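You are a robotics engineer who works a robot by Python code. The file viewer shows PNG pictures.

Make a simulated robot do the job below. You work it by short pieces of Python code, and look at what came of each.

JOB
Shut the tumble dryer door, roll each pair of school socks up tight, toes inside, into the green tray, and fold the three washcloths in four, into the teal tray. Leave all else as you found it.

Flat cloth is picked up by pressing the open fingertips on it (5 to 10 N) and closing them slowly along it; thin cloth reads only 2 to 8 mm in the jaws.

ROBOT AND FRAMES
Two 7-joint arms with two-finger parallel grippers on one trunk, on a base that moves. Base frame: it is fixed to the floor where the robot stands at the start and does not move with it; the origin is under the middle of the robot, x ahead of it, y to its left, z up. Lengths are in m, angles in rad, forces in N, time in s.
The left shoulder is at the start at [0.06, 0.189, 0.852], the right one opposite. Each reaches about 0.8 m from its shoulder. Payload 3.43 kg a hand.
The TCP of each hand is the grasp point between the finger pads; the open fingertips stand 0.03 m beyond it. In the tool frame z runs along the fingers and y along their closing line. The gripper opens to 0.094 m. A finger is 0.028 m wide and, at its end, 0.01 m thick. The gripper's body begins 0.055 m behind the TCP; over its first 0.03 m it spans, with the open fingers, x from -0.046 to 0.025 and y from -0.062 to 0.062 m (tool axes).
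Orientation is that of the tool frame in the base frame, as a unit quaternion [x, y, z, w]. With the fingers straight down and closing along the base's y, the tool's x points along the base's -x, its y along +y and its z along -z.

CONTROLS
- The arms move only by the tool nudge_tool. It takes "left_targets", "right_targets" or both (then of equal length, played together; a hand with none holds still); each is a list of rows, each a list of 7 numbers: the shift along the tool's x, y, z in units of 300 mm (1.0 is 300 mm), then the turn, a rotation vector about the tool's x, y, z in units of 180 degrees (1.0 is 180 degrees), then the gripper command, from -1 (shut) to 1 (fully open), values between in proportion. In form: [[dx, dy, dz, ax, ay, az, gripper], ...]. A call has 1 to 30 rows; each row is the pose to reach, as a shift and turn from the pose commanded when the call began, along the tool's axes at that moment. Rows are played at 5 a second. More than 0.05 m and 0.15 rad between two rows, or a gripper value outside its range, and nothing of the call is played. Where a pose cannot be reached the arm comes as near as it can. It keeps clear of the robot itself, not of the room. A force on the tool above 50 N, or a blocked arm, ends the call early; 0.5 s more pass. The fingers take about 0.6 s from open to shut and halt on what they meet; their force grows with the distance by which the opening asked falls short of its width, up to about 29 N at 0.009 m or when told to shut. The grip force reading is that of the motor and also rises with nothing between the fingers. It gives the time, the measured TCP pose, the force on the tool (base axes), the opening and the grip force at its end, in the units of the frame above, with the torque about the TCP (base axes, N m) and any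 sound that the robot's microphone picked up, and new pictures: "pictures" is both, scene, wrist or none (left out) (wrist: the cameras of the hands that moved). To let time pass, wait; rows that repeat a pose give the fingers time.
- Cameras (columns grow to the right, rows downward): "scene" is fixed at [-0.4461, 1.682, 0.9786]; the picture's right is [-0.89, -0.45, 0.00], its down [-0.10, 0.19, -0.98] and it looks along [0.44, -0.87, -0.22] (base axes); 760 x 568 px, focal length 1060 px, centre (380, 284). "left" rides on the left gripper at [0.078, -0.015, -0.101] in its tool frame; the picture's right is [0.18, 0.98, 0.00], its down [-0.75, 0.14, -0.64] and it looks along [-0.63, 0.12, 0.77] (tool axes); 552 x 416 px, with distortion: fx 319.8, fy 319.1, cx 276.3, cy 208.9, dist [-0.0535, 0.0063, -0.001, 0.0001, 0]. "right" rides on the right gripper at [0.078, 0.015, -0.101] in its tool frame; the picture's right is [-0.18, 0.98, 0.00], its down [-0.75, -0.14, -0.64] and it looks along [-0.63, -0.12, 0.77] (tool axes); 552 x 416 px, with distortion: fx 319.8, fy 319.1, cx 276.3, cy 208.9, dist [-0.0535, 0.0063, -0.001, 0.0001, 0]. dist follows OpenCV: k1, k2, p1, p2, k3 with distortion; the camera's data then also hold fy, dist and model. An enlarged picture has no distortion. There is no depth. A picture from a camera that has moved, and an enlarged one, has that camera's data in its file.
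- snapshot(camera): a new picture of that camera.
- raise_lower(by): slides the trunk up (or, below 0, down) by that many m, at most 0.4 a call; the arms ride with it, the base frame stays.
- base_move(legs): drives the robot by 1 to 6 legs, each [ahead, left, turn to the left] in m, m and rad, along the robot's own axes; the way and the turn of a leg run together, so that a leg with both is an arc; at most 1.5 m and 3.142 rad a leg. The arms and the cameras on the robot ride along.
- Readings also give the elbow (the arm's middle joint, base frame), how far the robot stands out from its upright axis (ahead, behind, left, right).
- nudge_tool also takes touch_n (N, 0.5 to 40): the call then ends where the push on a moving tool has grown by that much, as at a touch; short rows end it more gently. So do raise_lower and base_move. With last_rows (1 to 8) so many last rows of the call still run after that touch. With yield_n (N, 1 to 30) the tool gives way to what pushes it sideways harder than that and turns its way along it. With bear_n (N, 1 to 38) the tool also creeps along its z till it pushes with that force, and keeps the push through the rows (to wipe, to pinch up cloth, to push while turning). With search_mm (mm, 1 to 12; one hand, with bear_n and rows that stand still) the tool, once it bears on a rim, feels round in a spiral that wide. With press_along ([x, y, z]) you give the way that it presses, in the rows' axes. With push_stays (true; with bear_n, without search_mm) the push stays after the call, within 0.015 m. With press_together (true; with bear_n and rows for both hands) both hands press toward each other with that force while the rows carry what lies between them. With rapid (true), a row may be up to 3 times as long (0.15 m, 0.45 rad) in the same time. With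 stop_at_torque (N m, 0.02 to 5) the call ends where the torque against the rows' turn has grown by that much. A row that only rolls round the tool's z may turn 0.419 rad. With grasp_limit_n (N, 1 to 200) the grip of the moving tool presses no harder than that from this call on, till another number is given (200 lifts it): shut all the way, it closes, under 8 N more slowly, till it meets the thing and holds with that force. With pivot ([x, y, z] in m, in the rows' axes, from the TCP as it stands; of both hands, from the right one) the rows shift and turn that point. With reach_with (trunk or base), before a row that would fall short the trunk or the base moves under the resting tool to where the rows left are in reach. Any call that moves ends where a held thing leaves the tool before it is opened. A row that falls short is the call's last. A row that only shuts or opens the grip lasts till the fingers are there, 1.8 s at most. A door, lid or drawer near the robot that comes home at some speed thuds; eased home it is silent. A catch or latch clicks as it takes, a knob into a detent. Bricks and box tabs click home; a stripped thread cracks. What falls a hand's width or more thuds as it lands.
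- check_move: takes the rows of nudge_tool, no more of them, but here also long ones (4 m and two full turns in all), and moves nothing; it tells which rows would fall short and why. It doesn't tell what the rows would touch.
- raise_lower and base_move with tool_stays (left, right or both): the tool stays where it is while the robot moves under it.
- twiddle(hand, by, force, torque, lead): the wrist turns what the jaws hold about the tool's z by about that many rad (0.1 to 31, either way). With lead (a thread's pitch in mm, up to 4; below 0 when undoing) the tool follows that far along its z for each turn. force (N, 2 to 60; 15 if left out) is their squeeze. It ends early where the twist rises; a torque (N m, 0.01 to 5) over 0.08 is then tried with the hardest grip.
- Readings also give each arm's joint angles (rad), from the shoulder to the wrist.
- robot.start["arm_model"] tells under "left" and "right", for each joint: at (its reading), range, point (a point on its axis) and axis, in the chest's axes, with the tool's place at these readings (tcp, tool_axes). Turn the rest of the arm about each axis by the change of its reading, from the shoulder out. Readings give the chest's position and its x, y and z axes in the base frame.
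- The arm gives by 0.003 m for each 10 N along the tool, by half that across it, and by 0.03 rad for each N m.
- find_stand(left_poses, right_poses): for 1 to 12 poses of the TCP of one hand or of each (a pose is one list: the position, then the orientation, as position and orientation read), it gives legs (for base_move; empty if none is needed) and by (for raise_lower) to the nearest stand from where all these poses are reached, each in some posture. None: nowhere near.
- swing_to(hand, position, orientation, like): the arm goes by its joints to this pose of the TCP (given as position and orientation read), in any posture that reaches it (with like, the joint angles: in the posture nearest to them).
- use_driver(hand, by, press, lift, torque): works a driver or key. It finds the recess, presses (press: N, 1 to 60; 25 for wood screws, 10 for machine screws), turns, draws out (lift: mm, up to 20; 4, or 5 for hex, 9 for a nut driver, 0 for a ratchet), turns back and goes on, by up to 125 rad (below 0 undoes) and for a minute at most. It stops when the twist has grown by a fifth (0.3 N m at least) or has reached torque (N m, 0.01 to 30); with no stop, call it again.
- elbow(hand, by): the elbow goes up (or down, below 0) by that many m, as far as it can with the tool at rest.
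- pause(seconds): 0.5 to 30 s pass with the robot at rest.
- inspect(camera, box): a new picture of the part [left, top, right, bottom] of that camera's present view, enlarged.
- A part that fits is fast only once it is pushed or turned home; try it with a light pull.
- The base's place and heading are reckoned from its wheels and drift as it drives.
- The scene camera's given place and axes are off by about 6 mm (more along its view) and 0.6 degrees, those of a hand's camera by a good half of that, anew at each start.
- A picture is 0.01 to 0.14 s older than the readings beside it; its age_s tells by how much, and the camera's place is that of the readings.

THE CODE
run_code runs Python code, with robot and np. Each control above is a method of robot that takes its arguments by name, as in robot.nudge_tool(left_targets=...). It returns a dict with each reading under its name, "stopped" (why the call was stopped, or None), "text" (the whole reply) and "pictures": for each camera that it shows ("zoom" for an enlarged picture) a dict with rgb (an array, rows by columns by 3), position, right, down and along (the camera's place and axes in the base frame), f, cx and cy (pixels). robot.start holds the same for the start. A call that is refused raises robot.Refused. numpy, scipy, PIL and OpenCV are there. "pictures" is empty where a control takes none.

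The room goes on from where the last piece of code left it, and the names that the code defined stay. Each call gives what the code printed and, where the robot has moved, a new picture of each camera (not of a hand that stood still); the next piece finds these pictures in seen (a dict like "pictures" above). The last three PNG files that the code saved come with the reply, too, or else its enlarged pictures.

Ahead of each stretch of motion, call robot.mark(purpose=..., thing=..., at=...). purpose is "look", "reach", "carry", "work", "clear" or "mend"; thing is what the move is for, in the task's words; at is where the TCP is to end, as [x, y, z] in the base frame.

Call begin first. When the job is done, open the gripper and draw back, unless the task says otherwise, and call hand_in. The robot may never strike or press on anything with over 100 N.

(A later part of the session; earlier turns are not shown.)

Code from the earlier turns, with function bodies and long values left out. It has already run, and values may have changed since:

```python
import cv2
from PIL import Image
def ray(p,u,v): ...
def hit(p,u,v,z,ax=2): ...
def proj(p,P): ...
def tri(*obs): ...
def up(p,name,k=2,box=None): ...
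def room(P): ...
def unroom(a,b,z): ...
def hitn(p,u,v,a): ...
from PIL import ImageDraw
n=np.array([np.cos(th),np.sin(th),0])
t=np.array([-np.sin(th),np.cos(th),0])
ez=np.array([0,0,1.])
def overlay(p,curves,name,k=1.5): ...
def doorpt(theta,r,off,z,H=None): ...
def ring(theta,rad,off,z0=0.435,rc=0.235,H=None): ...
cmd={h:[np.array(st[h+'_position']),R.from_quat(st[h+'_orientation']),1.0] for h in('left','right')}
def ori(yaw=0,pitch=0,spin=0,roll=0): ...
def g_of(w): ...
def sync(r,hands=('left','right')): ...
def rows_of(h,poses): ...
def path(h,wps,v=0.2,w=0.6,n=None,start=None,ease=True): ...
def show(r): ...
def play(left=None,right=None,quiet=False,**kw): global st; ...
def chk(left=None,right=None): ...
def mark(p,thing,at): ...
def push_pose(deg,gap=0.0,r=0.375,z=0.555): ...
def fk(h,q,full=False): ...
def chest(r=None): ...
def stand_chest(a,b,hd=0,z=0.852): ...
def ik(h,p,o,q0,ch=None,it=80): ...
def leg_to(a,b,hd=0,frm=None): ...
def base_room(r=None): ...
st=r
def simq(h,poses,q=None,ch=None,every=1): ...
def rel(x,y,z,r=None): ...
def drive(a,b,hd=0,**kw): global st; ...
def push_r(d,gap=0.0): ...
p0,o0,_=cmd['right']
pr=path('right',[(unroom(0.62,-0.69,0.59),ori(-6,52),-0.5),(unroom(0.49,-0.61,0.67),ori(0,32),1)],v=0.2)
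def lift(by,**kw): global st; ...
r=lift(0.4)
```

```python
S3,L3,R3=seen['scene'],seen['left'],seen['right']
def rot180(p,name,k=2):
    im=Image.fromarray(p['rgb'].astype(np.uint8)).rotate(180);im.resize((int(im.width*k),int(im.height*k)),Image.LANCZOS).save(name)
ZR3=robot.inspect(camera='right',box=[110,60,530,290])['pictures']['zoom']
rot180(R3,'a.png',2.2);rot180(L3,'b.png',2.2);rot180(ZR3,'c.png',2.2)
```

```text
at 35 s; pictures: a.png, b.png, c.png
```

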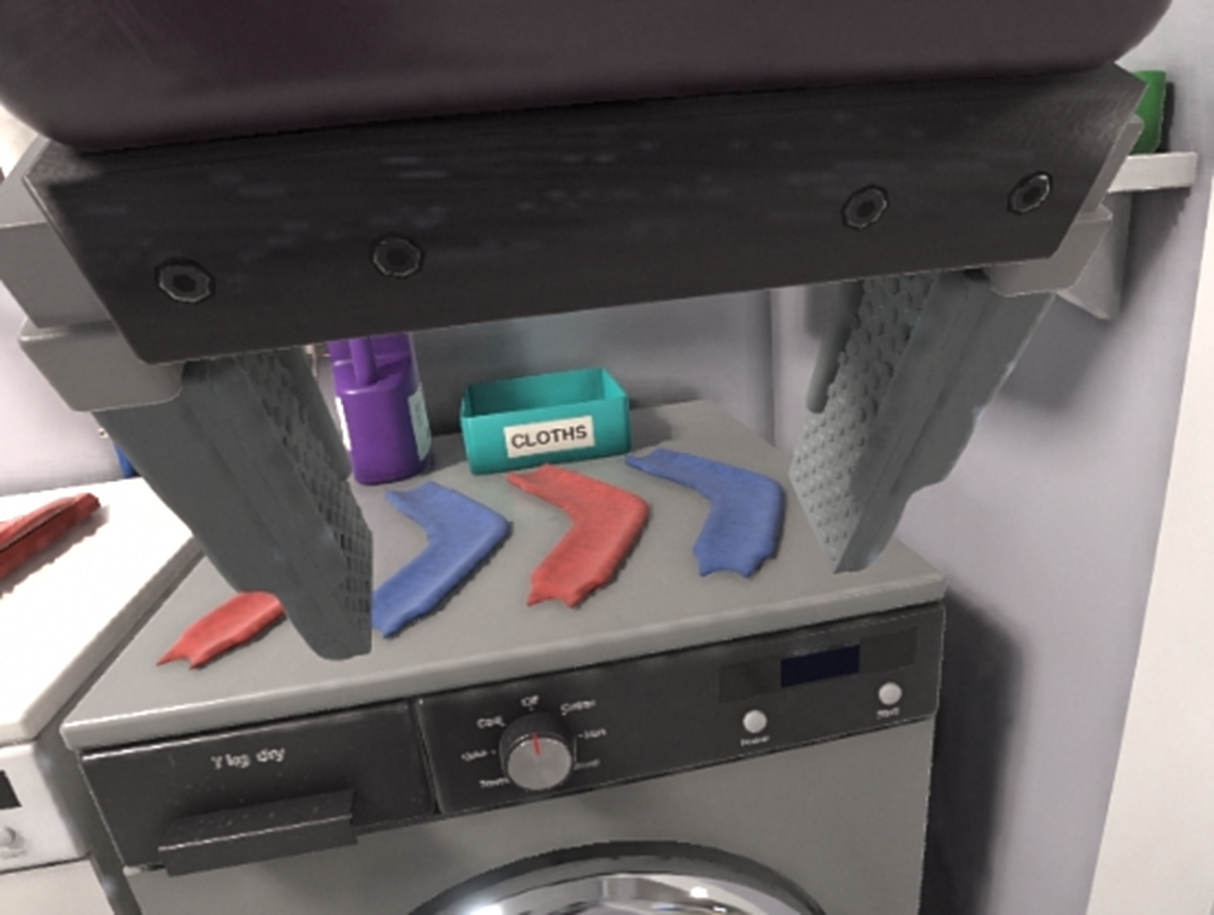

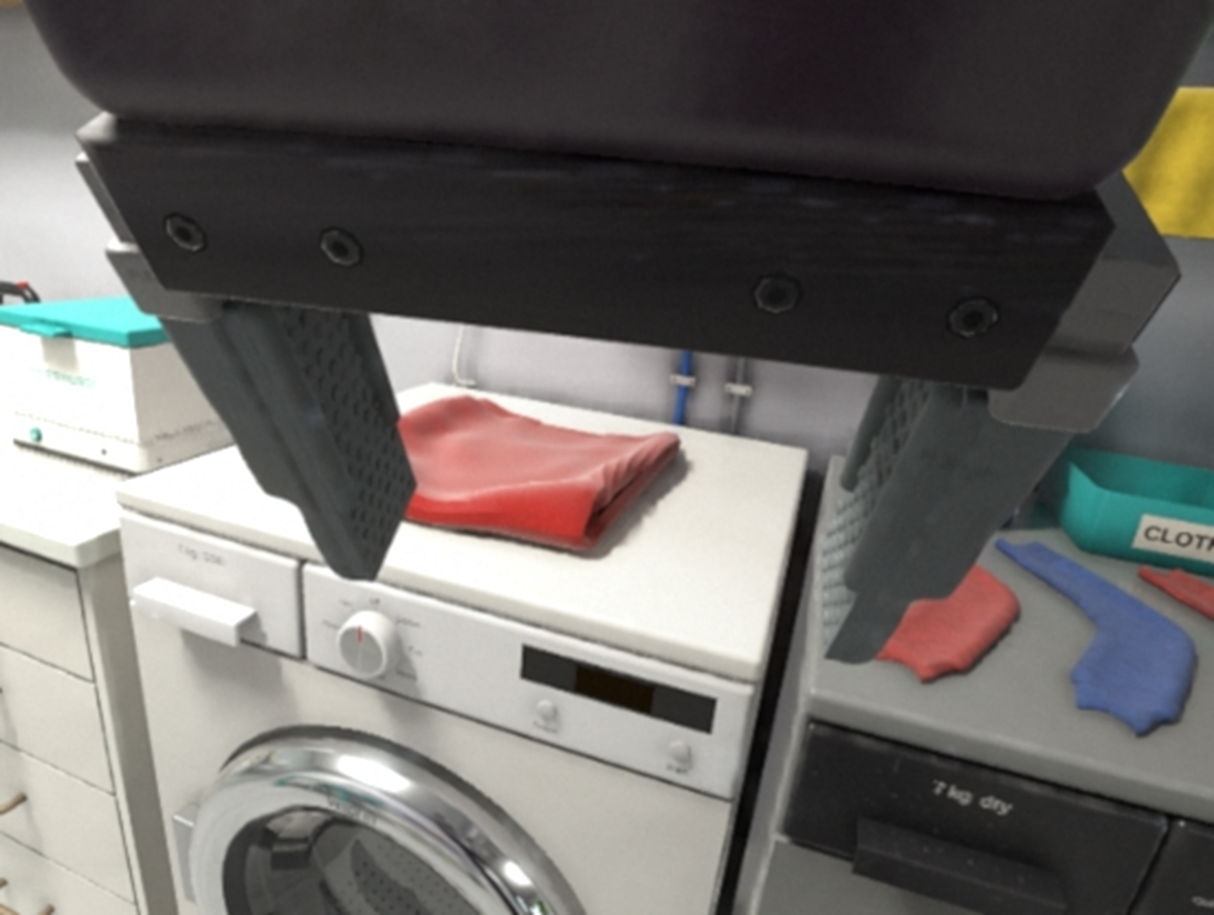

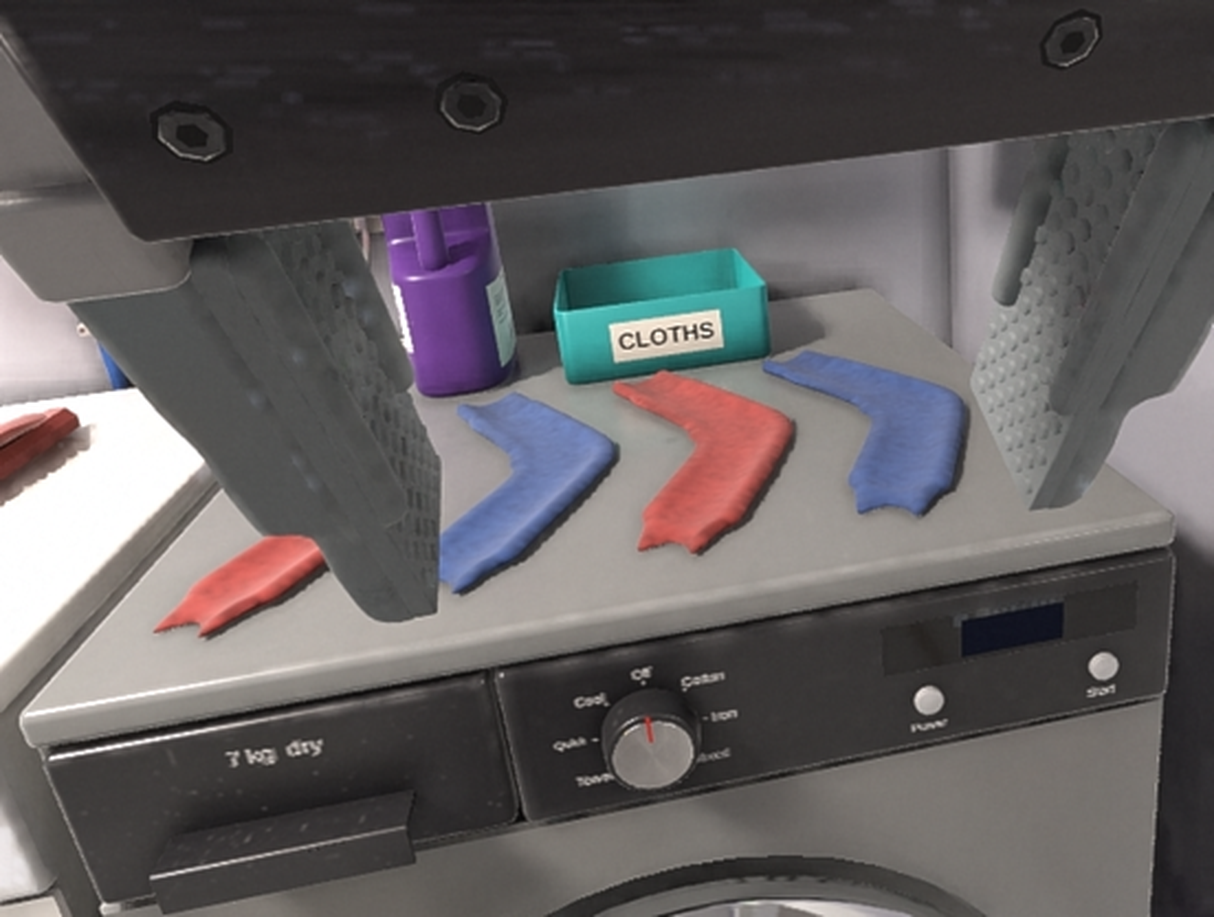

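```python
def ortho(p,z,arange,brange,res=0.001):
    a=np.arange(arange[1],arange[0],-res);b=np.arange(brange[1],brange[0],-res)
    AA,BB=np.meshgrid(a,b,indexing='ij')
    P=AA[...,None]*n+BB[...,None]*t+ez*z
    uv=proj(p,P.reshape(-1,3)).reshape(*AA.shape,2).astype(np.float32)
    front=((P-p['position'])@p['along'])>0.02
    im=cv2.remap(p['rgb'].astype(np.uint8),uv[...,0],uv[...,1],cv2.INTER_CUBIC);im[~front]=0
    return im
def grid(im,arange,brange,res,step=0.05,marks=()):
    I=Image.fromarray(im);d=ImageDraw.Draw(I,'RGBA')
    for a in np.arange(np.ceil(arange[0]/step)*step,arange[1],step):
        y=(arange[1]-a)/res;d.line([0,y,I.width,y],fill=(255,255,0,70));d.text((2,y-11),f'{a:.2f}',fill='yellow')
    for b in np.arange(np.ceil(brange[0]/step)*step,brange[1],step):
        x=(brange[1]-b)/res;d.line([x,0,x,I.height],fill=(255,255,0,70));d.text((x+2,2),f'{b:.2f}',fill='yellow')
    for a,b in marks:
        x=(brange[1]-b)/res;y=(arange[1]-a)/res;d.ellipse([x-3,y-3,x+3,y+3],fill=(0,255,0,255))
    return I
def top(p,z,ar,br,name,res=0.0007,marks=()): grid(ortho(p,z,ar,br,res),ar,br,res,marks=marks).save(name)
# height of top by triangulation of corners
for a_,b_ in [((R3,523,83),(L3,184,99)),((R3,523,83),(S3,208,119)),((R3,123,151),(S3,291,106)),((L3,206,110),(S3,192,121))]:
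    X,e=tri(a_,b_);print(room(X),np.round(e,4))
top(ZR3,0.84,(0.72,1.45),(-0.98,-0.2),'a.png')
z=robot.inspect(camera='left',box=[0,270,140,400])['pictures']['zoom'];rot180(z,'b.png',1.3)
z=robot.inspect(camera='right',box=[0,250,140,416])['pictures']['zoom'];rot180(z,'c.png',1.3)
```

```text
[ 0.7775 -0.2817  0.8424] [0.0035 0.0035]
[ 0.7811 -0.2801  0.842 ] [0.0019 0.0019]
[ 0.7892 -0.8886  0.8369] [0.0032 0.0032]
[ 0.7994 -0.2481  0.8356] [0.0032 0.0032]
at 35 s; pictures: a.png, b.png, c.png
```

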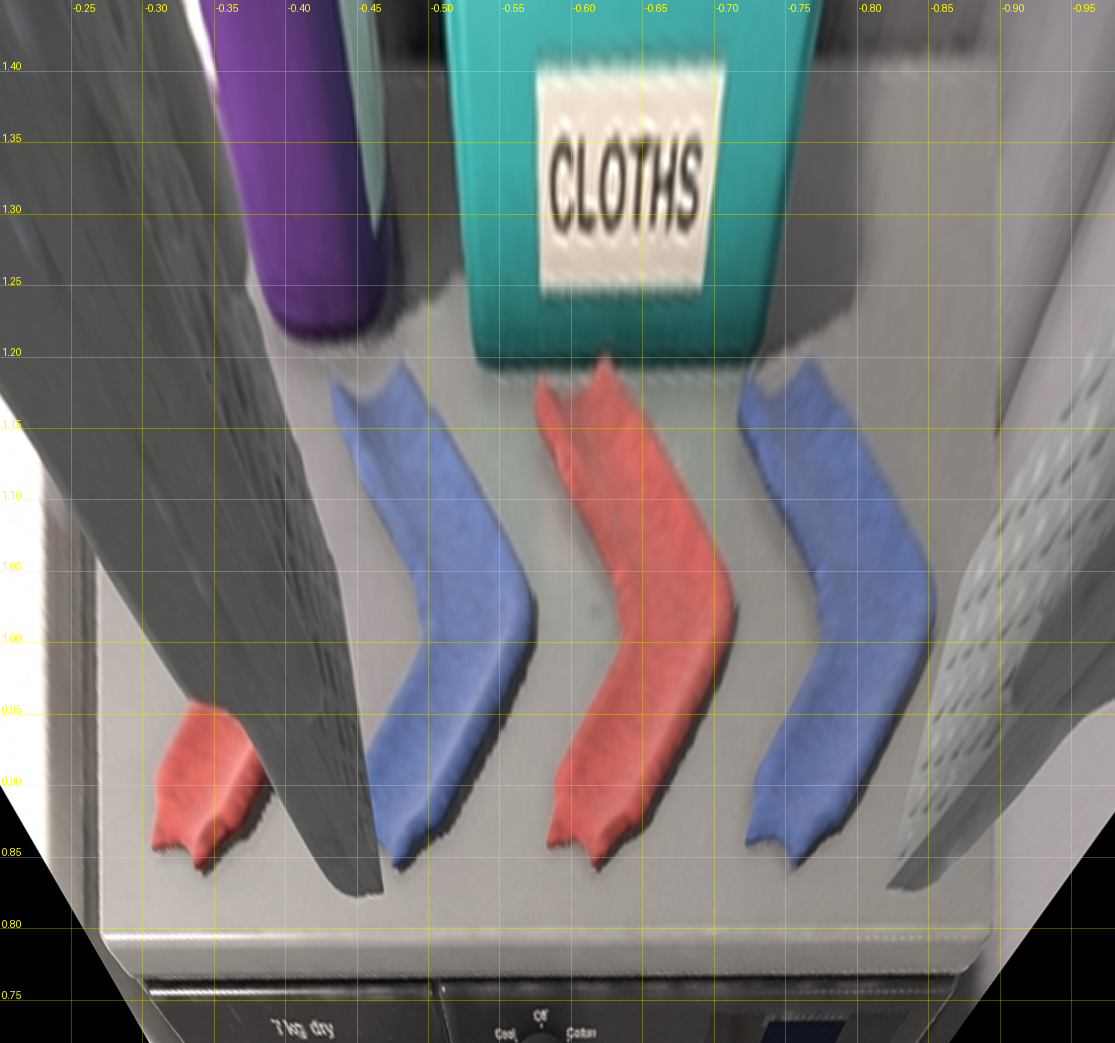

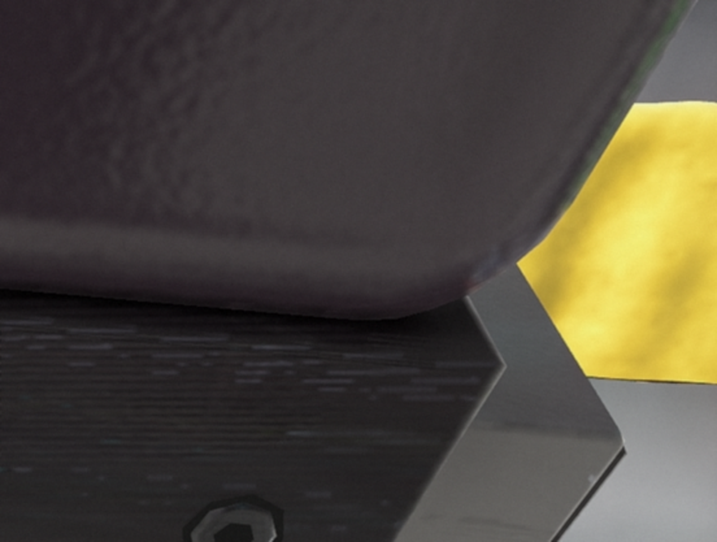

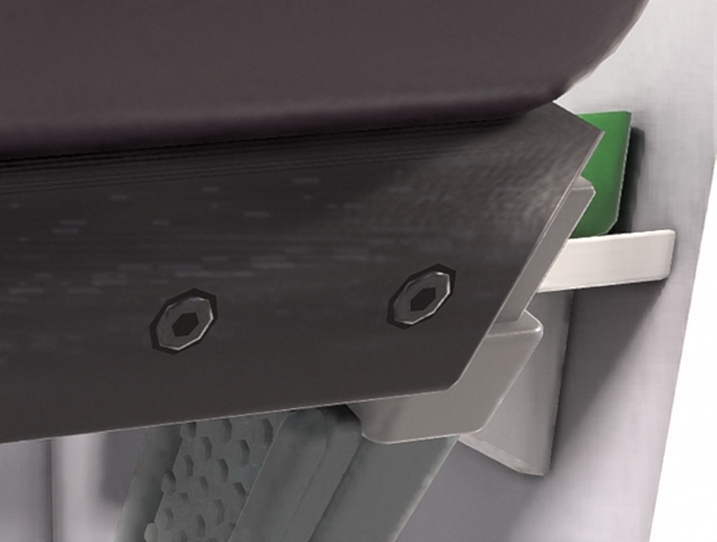

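```python
pl=path('left',[(unroom(0.60,-0.32,1.31),ori(-24,68),1)],v=0.22)
simq('left',pl,every=3);chk(left=pl)
mark('look','green tray and washcloths',pl[-1][0])
r=play(left=pl)
L4=robot.snapshot(camera='left')['pictures']['left'];rot180(L4,'a.png',2.4)
```

```text
0 [-0.04  0.5  -0.07  2.56  0.18 -0.46 -0.02] 0.0
3 [-0.06  0.34 -0.14  2.55 -0.12 -0.44  0.13] 0.0002
6 [-0.05  0.28 -0.23  2.44 -0.57 -0.47  0.41] 0.0001
8 [-0.05  0.29 -0.26  2.35 -0.74 -0.52  0.53] 0.0001
every row is in reach
t=36.8 stopped=None
 left: room[ 0.5992 -0.3202  1.3109] F[ 0.2 -0.3  1.3] w=0.0939 gf=0.0 q[-0.05  0.27 -0.25  2.34 -0.77 -0.5   0.56]
 right: room[ 0.4916 -0.61    1.0681] F[-0.7 -0.1 -0.7] w=0.0939 gf=0.0 q[ 0.01 -0.03  0.84  2.03  0.01 -0.26 -0.01]
 | left joints allow a turn about the tool's z of: [3.84, -2.443]
at 37 s; pictures: scene, left, a.png
```

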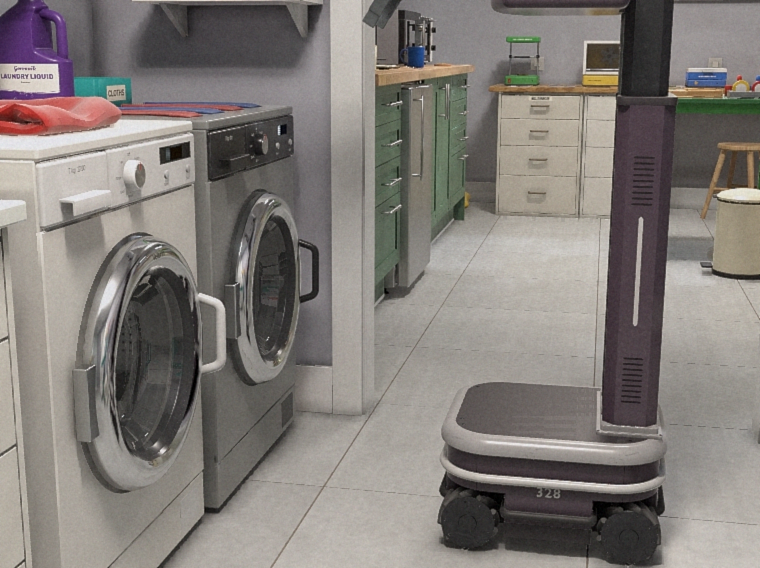

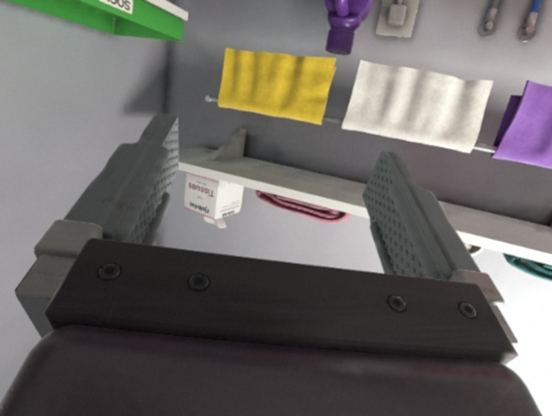

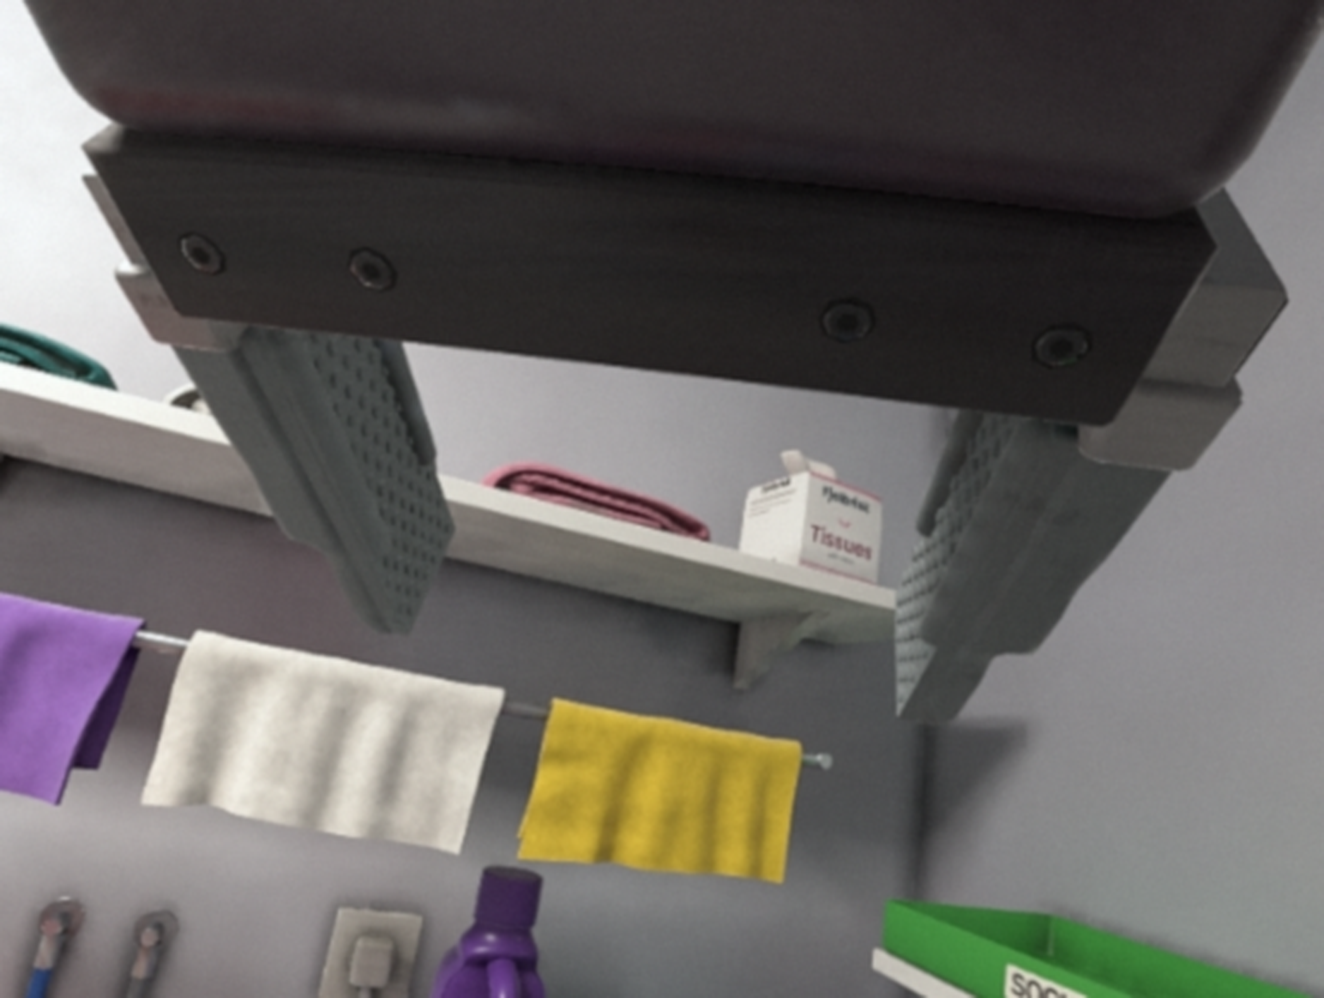

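```python
def line_az(*obs):
    # a line along t seen at these pixels: solve (a,z)
    A=[];b=[]
    for p,u,v in obs:
        o,d=ray(p,u,v);o=room(o);d=room(d);nn=np.array([-d[2],d[0]]);nn/=np.linalg.norm(nn)
        A.append(nn);b.append(nn@o[[0,2]])
    x=np.linalg.lstsq(np.array(A),np.array(b),rcond=None)[0];return x,np.array(A)@x-b
Z4=robot.inspect(camera='left',box=[180,0,552,280])['pictures']['zoom'];up(Z4,'a.png',2.2)
Z4b=robot.inspect(camera='left',box=[0,0,260,196])['pictures']['zoom'];up(Z4b,'b.png',2)
up(L3,'c.png',4,box=(0,260,200,416))
print('yellow top',line_az((L4,320,124),(L4,222,107),(L3,8,376)))
print('yellow bottom',line_az((L4,334,58),(L3,8,308)))
print('bottle top',tri((L4,340,53),(S3,20,-30)))
```

```text
yellow top (array([1.1742, 1.2897]), array([ 0.0007, -0.0007,  0.    ]))
yellow bottom (array([1.1461, 1.1609]), array([0., 0.]))
bottle top (array([ 1.3234, -0.0892,  1.1365]), [0.006532304097632678, 0.006532304097632864])
at 37 s; pictures: a.png, b.png, c.png
```

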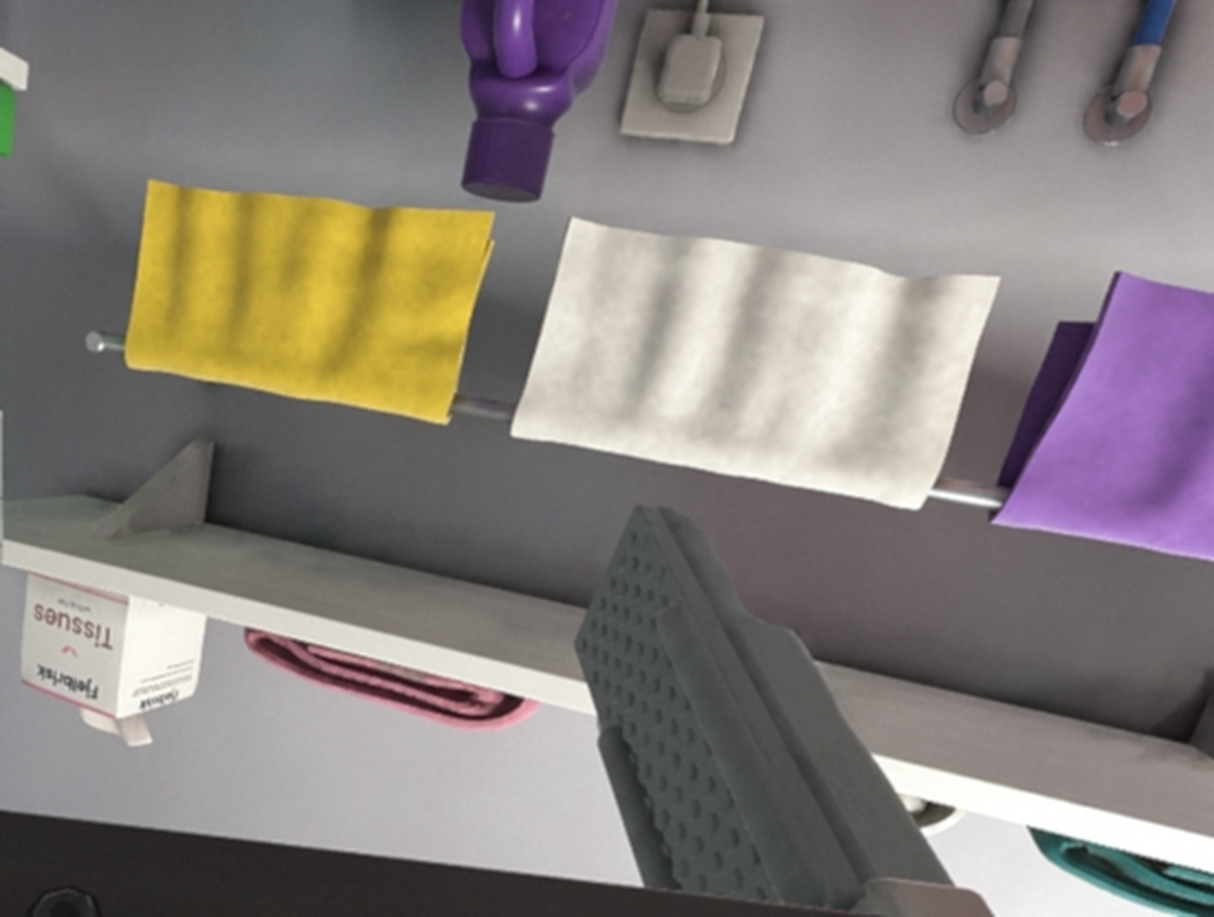

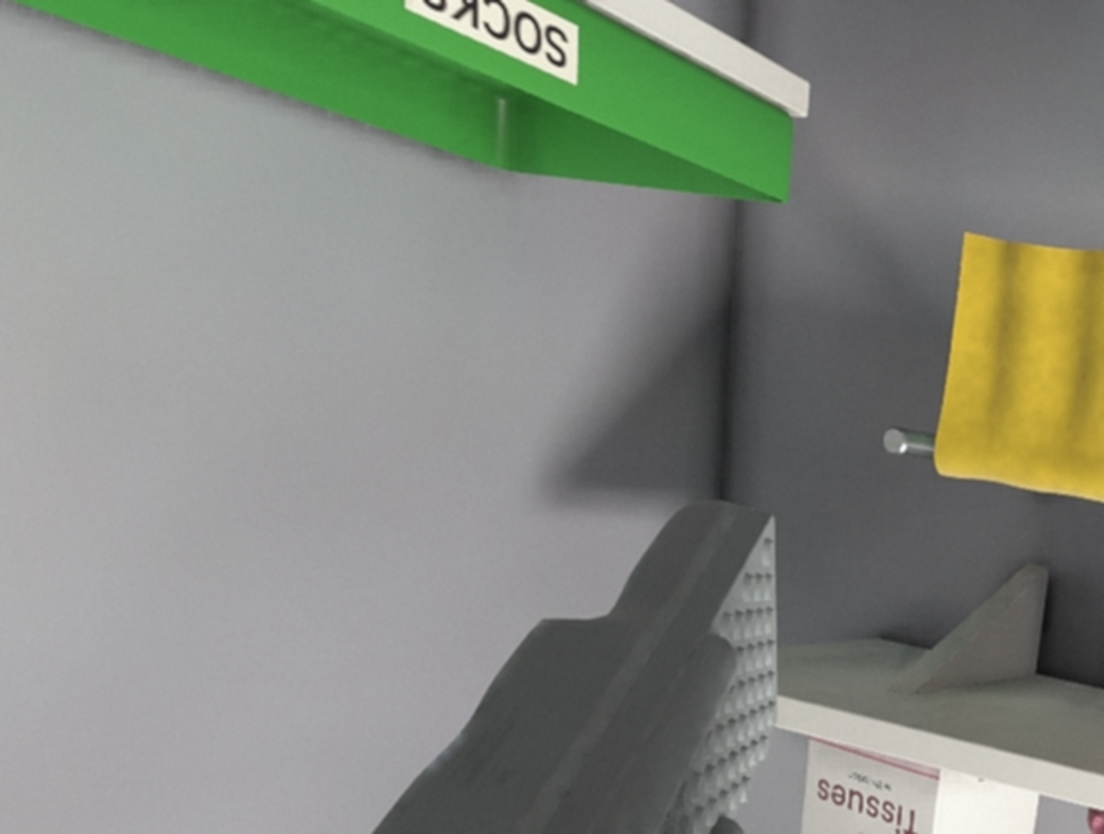

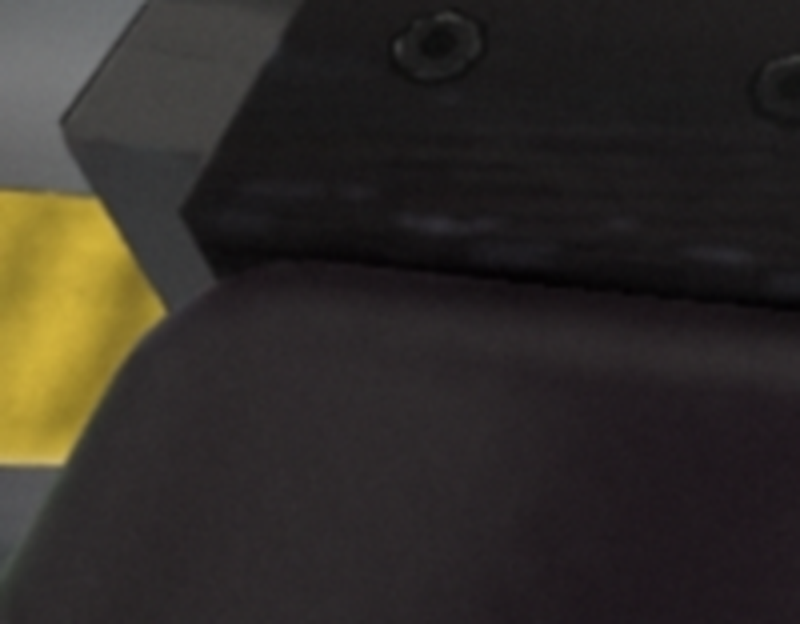

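```python
def hitt(p,u,v,b):
    o,d=ray(p,u,v);return o+d*(b-o@t)/(d@t)
k=2.2
for nm,(u,v) in dict(yBR=(150,181),yBL=(494,213),yTR=(126,366),yTL=(447,423),wBR=(572,219),wBL=(999,277),wTR=(512,434),wTL=(918,508),pBR=(1118,272),pBRback=(1058,323),pTR=(992,522),railend=(96,342),rail1=(485,407),rail2=(965,495)).items():
    print(nm,room(hitn(Z4,u/k,v/k,1.17)))
print('upper shelf at wall 1.45',room(hitn(Z4,207/k,522/k,1.45)),room(hitn(Z4,900/k,680/k,1.45)))
print('shelf front for a=1.2,1.25',room(hitn(Z4,300/k,615/k,1.2)),room(hitn(Z4,300/k,615/k,1.25)))
# side shelf
X,e=tri((Z4b,808/2,83/2),(S3,132,2));print('shelf far front bottom corner',room(X),e)
X,e=tri((R3,9,332),(S3,323,4));print('shelf near wall bottom corner',room(X),e)
X,e=tri((R3,49,271),(S3,305,37));print('bracket tip',room(X),e)
for b in(-0.76,-0.79):
    print('tray far front top',room(hitt(Z4b,790/2,202/2,b)),'bottom',room(hitt(Z4b,793/2,118/2,b)),'label',room(hitt(Z4b,578/2,84/2,b)))
print('tray far back top',room(hitt(Z4b,510/2,171/2,-0.93)))
print('tray near back top',room(hitt(R3,22,383,-0.93)),room(hitt(R3,24,347,-0.93)))
print('corner of room',room(hitt(Z4b,738/2,300/2,-0.945)))
robot.inspect(camera='scene',box=[110,0,350,120]);
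print('teal',[room(hit(ZR3,(1214-u)/2.2,(917-v)/2.2,0.851)) for u,v in[(566,382),(768,360)]])
for zz in (0.92,0.93): print('teal top',[room(hit(ZR3,(1214-u)/2.2,(917-v)/2.2,zz)) for u,v in[(556,314),(766,287),(737,251),(562,270)]])
```

```text
yBR [ 1.17   -0.6744  1.1624]
yBL [ 1.17   -0.4254  1.1564]
yTR [ 1.17   -0.6773  1.2902]
yTL [ 1.17  -0.428  1.289]
wBR [ 1.17   -0.3759  1.1545]
wBL [ 1.17   -0.1361  1.1582]
wTR [ 1.17   -0.3832  1.2885]
wTL [ 1.17   -0.1363  1.2885]
pBR [ 1.17   -0.0816  1.1487]
pBRback [ 1.17   -0.1003  1.1777]
pTR [ 1.17   -0.0966  1.2888]
railend [ 1.17   -0.7049  1.2769]
rail1 [ 1.17   -0.4048  1.2745]
rail2 [ 1.17   -0.1149  1.2765]
upper shelf at wall 1.45 [ 1.45   -0.7201  1.4373] [ 1.45   -0.0449  1.4378]
shelf front for a=1.2,1.25 [ 1.2    -0.5182  1.4513] [ 1.25   -0.5345  1.4633]
shelf far front bottom corner [ 1.1593 -0.7793  1.0933] [0.004723541815821333, 0.004723541815821362]
shelf near wall bottom corner [ 0.7287 -0.9949  1.0988] [0.009644661307355033, 0.009644661307355374]
bracket tip [ 0.7806 -0.9964  1.0155] [0.009532747153417473, 0.00953274715341718]
tray far front top [ 1.1282 -0.76    1.1641] bottom [ 1.1254 -0.76    1.1241] label [ 0.9761 -0.76    1.1549]
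tray far front top [ 1.1689 -0.79    1.157 ] bottom [ 1.166  -0.79    1.1144] label [ 1.0073 -0.79    1.1471]
tray far back top [ 1.1048 -0.93    1.1696]
tray near back top [ 0.6945 -0.93    1.1631] [ 0.6925 -0.93    1.1258]
corner of room [ 1.3272 -0.945   1.1982]
teal [array([ 1.1753, -0.5316,  0.851 ]), array([ 1.1565, -0.7203,  0.851 ])]
teal top [array([ 1.1617, -0.5336,  0.92  ]), array([ 1.1602, -0.7252,  0.92  ]), array([ 1.347 , -0.7273,  0.92  ]), array([ 1.3634, -0.5326,  0.92  ])]
teal top [array([ 1.1203, -0.5368,  0.93  ]), array([ 1.1189, -0.7183,  0.93  ]), array([ 1.2959, -0.7203,  0.93  ]), array([ 1.3115, -0.5358,  0.93  ])]
at 37 s; pictures: 047_zoom.png
```

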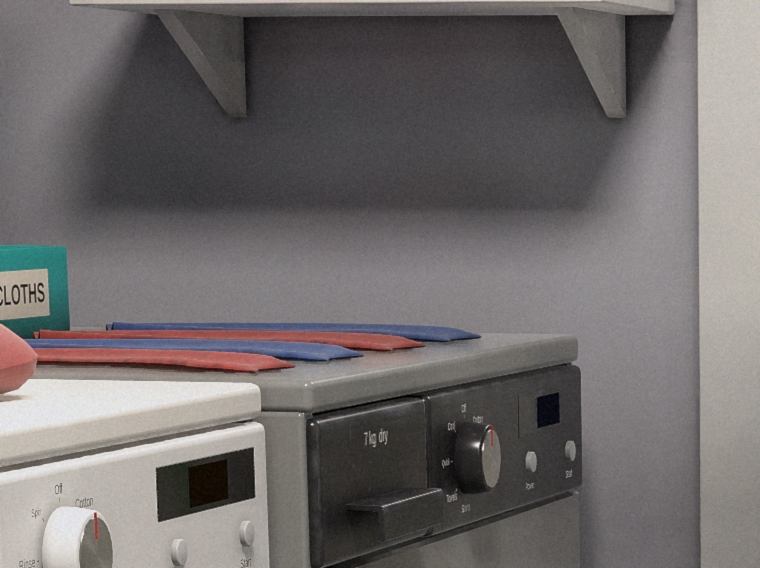

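```python
S4=robot.snapshot(camera='scene')['pictures']['scene']
ba,bb,_=base_room()
def rect(z,f=0.26,w=0.26): return np.array([unroom(ba+x,bb+y,z) for x,y in [(f,y) for y in np.linspace(-w,w,20)]+[(x,w) for x in np.linspace(-f,f,20)]])
Zb=robot.inspect(camera='scene',box=[400,350,700,568])['pictures']['zoom']
overlay(Zb,[rect(0.2),rect(0.0),rect(0.26)],'a.png',1.3)
OBS={'shelf':((0.715,1.165),(-1.0,-0.775),(1.09,1.16)),'wall':((0.57,1.5),(-1.1,-0.94),(0,2.2)),'rail':((1.135,1.2),(-0.71,0.2),(1.145,1.295)),
 'upshelf':((1.2,1.46),(-0.9,0.4),(1.435,1.6)),'bottle':((1.18,1.36),(-0.48,-0.37),(0.85,1.14)),'teal':((1.16,1.36),(-0.73,-0.525),(0.85,0.922)),
 'dryer':((0.775,1.4),(-0.885,-0.275),(0,0.85)),'washer':((0.79,1.4),(-0.245,0.37),(0,0.85)),'towel':((0.88,1.28),(-0.08,0.32),(0.85,0.9))}
def spheres(h,q,ch=None,wd=0.094):
    c,A=ch or chest();P,O,pts,axs=fk(h,q,True);out=[]
    for nm,a,b,rad in(('up1',pts[1],pts[2],0.06),('up2',pts[2],pts[3],0.055),('fore',pts[3],pts[4],0.048),('fore',pts[4],pts[5],0.041),('wrist',pts[5],P-O[:,2]*0.11,0.043)):
        out+=[(nm,a+(b-a)*u,rad) for u in np.linspace(0,1,6)]
    for y in(-0.047,0,0.047):
        for x in(-0.031,0.01):
            for z in(-0.07,-0.095): out.append(('body',P+O@[x,y,z],0.017))
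    out.append(('cam',P+O@[0.085,-0.015 if h=='left' else 0.015,-0.108],0.022))
    for sg in(-1,1):
        for z in(-0.04,-0.015,0.005): out.append(('fing',P+O@[0,sg*(wd/2+0.007),z],0.014))
    return [(nm,room(c+A@p),rad) for nm,p,rad in out]
def clear(h,q,ch=None,skip=(),wd=0.094):
    res={}
    for nm,p,rad in spheres(h,q,ch,wd):
        for k,B in OBS.items():
            if k in skip: continue
            B=np.array(B);d=np.linalg.norm(np.maximum(0,np.maximum(B[:,0]-p,p-B[:,1])))-rad
            if k not in res or d<res[k][0]: res[k]=(round(float(d),3),nm)
    return {k:v for k,v in res.items() if v[0]<0.05}
def tip_pose(a,b,z,o,g): return (unroom(a,b,z)-o.apply([0,0,0.03]),o,g)
q0=np.array(st['right_joint angles'])
for b0 in(-0.36,-0.42):
  for zs in (1.15,1.25):
    for yaw,pit in((0,30),(0,40),(-10,30),(-10,40)):
        ch=stand_chest(0.435,b0,0,zs);p,o,_=tip_pose(1.11,-0.755,0.85,ori(yaw,pit),1);q,e=ik('right',p,o,q0,ch)
        print(b0,zs,yaw,pit,np.round(q,2),round(e,4),clear('right',q,ch,skip=('dryer',)))
```

```text
-0.36 1.15 0 30 [ 0.39  1.42 -0.27  1.16 -2.62 -0.39  2.31] 0.0001 {'shelf': (-0.008, 'fore'), 'teal': (0.049, 'fing')}
-0.36 1.15 0 40 [ 0.42  1.29 -0.09  1.27 -1.64 -0.26  1.31] 0.0002 {'shelf': (-0.002, 'fore')}
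-0.36 1.15 -10 30 [ 0.36  1.39 -0.25  1.2  -2.84 -0.3   2.69] 0.0001 {'shelf': (0.01, 'fore'), 'teal': (0.039, 'fing')}
-0.36 1.15 -10 40 [ 0.37  1.26 -0.07  1.31 -1.2  -0.13  1.05] 0.0002 {'shelf': (0.021, 'fore'), 'teal': (0.043, 'fing')}
-0.36 1.25 0 30 [ 0.39  1.71 -0.26  0.88 -2.6  -0.38  2.28] 0.0001 {'shelf': (-0.009, 'fore'), 'teal': (0.049, 'fing')}
-0.36 1.25 0 40 [ 0.42  1.58 -0.07  1.   -1.51 -0.26  1.19] 0.0002 {'shelf': (-0.003, 'fore')}
-0.36 1.25 -10 30 [ 0.36  1.67 -0.24  0.94 -2.8  -0.27  2.66] 0.0001 {'shelf': (0.009, 'fore'), 'teal': (0.039, 'fing')}
-0.36 1.25 -10 40 [ 0.37  1.5   0.04  1.   -0.98 -0.15  0.83] 0.0002 {'shelf': (0.02, 'fore'), 'teal': (0.043, 'fing')}
-0.42 1.15 0 30 [ 0.28  1.34 -0.25  1.31 -2.6  -0.27  2.37] 0.0001 {'shelf': (-0.012, 'fore'), 'teal': (0.049, 'fing')}
-0.42 1.15 0 40 [ 0.3   1.15  0.09  1.3  -1.2  -0.21  0.96] 0.0001 {'shelf': (-0.009, 'fore')}
-0.42 1.15 -10 30 [ 0.25  1.29 -0.16  1.29  0.17  0.21 -0.23] 0.0001 {'shelf': (0.006, 'fore'), 'teal': (0.039, 'fing')}
-0.42 1.15 -10 40 [ 0.25  1.03  0.33  1.16 -0.53 -0.1   0.47] 0.0001 {'shelf': (0.016, 'fore'), 'teal': (0.042, 'fing')}
-0.42 1.25 0 30 [ 0.29  1.61 -0.24  1.08 -2.48 -0.23  2.24] 0.0001 {'shelf': (-0.013, 'fore'), 'teal': (0.049, 'fing')}
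-0.42 1.25 0 40 [ 0.3   1.4   0.18  1.   -1.04 -0.22  0.79] 0.0001 {'shelf': (-0.009, 'fore')}
-0.42 1.25 -10 30 [ 0.25  1.6  -0.22  1.1   0.23  0.15 -0.29] 0.0001 {'shelf': (0.006, 'fore'), 'teal': (0.039, 'fing')}
-0.42 1.25 -10 40 [ 0.25  1.3   0.42  0.84 -0.4  -0.12  0.34] 0.0001 {'shelf': (0.015, 'fore'), 'teal': (0.042, 'fing')}
at 37 s; pictures: a.png
```

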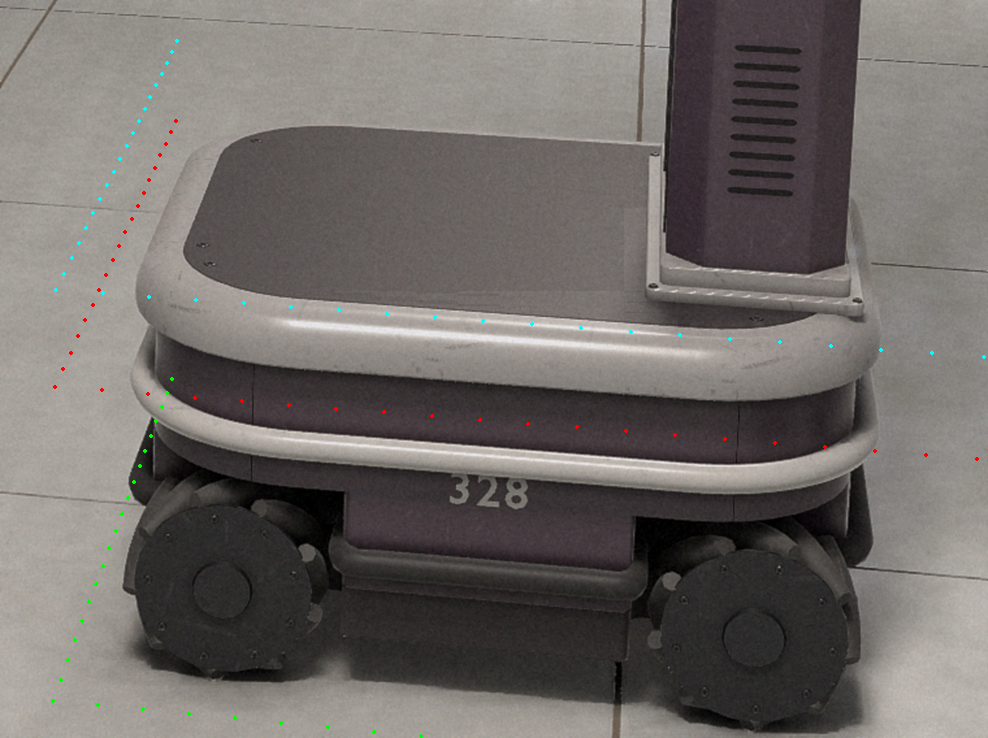

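```python
mark('reach','school socks',unroom(0.885,-0.59,1.07))
r=drive(0.465,-0.395)
```

```text
t=39.7 stopped=None
 left: room[ 0.9779 -0.2958  1.3099] F[ 0.4 -0.5  1.4] w=0.0939 gf=0.0 q[-0.05  0.27 -0.25  2.34 -0.77 -0.5   0.56]
 right: room[ 0.8695 -0.5862  1.0679] F[-1.   0.2 -0.8] w=0.0939 gf=0.1 q[ 0.01 -0.03  0.84  2.02  0.01 -0.26 -0.01]
base [ 0.4472 -0.3947 -0.0093] [0.5381, -0.2624, 1.246]
at 40 s; pictures: scene, right, left
```

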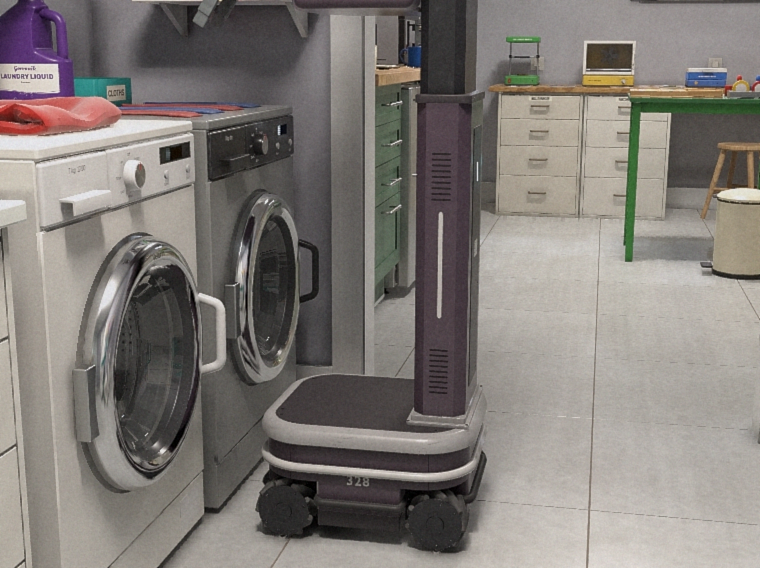

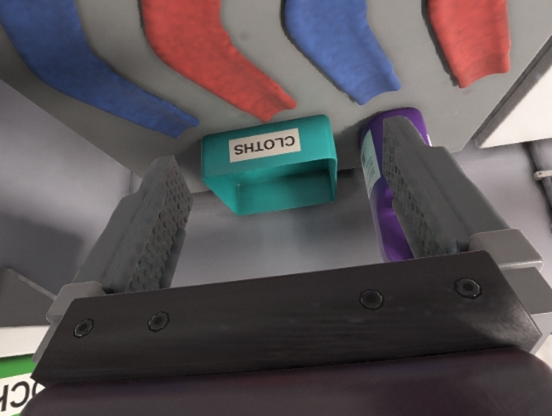

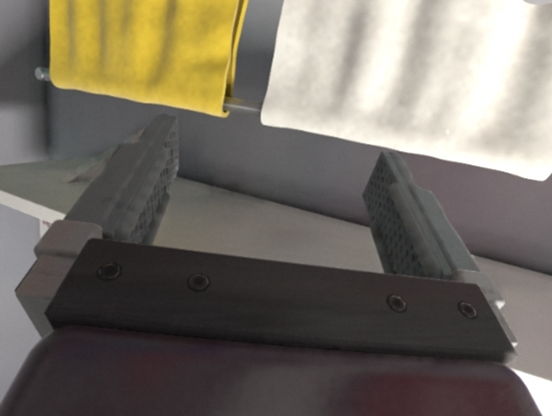

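```python
S5,L5,R5=seen['scene'],seen['left'],seen['right']
def T_(nm,*obs):
    X,e=tri(*obs);print(nm,room(X),np.round(e,4));return room(X)
T_('rail end',(Z4,96/2.2,342/2.2),(L5,40,74))
T_('yTL',(Z4,447/2.2,423/2.2),(L5,226,117));T_('wTR',(Z4,512/2.2,434/2.2),(L5,262,123));T_('wTL',(Z4,918/2.2,508/2.2),(L5,546,179))
zr=lambda u,v:(ZR3,(1214-u)/2.2,(917-v)/2.2)
T_('teal FL top',zr(556,314),(R5,336,157));T_('teal FR top',zr(766,287),(R5,203,177));T_('teal BR top',zr(737,251),(R5,237,216));T_('teal BL top',zr(562,270),(R5,336,203))
T_('teal FL bot',zr(566,382),(R5,327,115));T_('label',zr(609,324),(R5,301,150))
T_('B1 cuff R',zr(516,393),(R5,361,105));T_('B1 cuff L',zr(460,406),(R5,400,88));T_('R2 cuff R',zr(664,371),(R5,264,122));T_('R2 cuff L',zr(614,383),(R5,297,105));T_('B2 cuff L',zr(764,361),(R5,198,124))
Z5=robot.inspect(camera='right',box=[130,0,410,210])['pictures']['zoom'];rot180(Z5,'a.png',2)
top(R5,0.853,(0.85,1.3),(-0.95,-0.22),'b.png')
z=robot.inspect(camera='right',box=[0,230,150,416])['pictures']['zoom'];rot180(z,'c.png',1.5)
```

```text
rail end [ 1.1628 -0.7004  1.2786] [0.0016 0.0016]
yTL [ 1.1747 -0.4288  1.2908] [0.0017 0.0017]
wTR [ 1.1624 -0.3819  1.2898] [0.0014 0.0014]
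wTL [ 1.143  -0.1422  1.2887] [0.0007 0.0007]
teal FL top [ 1.1314 -0.5351  0.9274] [0.0008 0.0008]
teal FR top [ 1.1419 -0.7203  0.9229] [0.0024 0.0024]
teal BR top [ 1.3468 -0.727   0.9198] [0.0004 0.0004]
teal BL top [ 1.3276 -0.5326  0.927 ] [0.0022 0.0022]
teal FL bot [ 1.1245 -0.5363  0.8674] [0.0008 0.0008]
label [ 1.1218 -0.5786  0.9147] [0.001 0.001]
B1 cuff R [ 1.1154 -0.4929  0.8668] [0.0001 0.0001]
B1 cuff L [ 1.0844 -0.4508  0.8727] [0.0004 0.0004]
R2 cuff R [ 1.1144 -0.6211  0.8683] [0.0002 0.0002]
R2 cuff L [ 1.0816 -0.5758  0.8744] [0.0015 0.0015]
B2 cuff L [ 1.0877 -0.7045  0.8726] [0.0015 0.0015]
at 40 s; pictures: a.png, b.png, c.png
```

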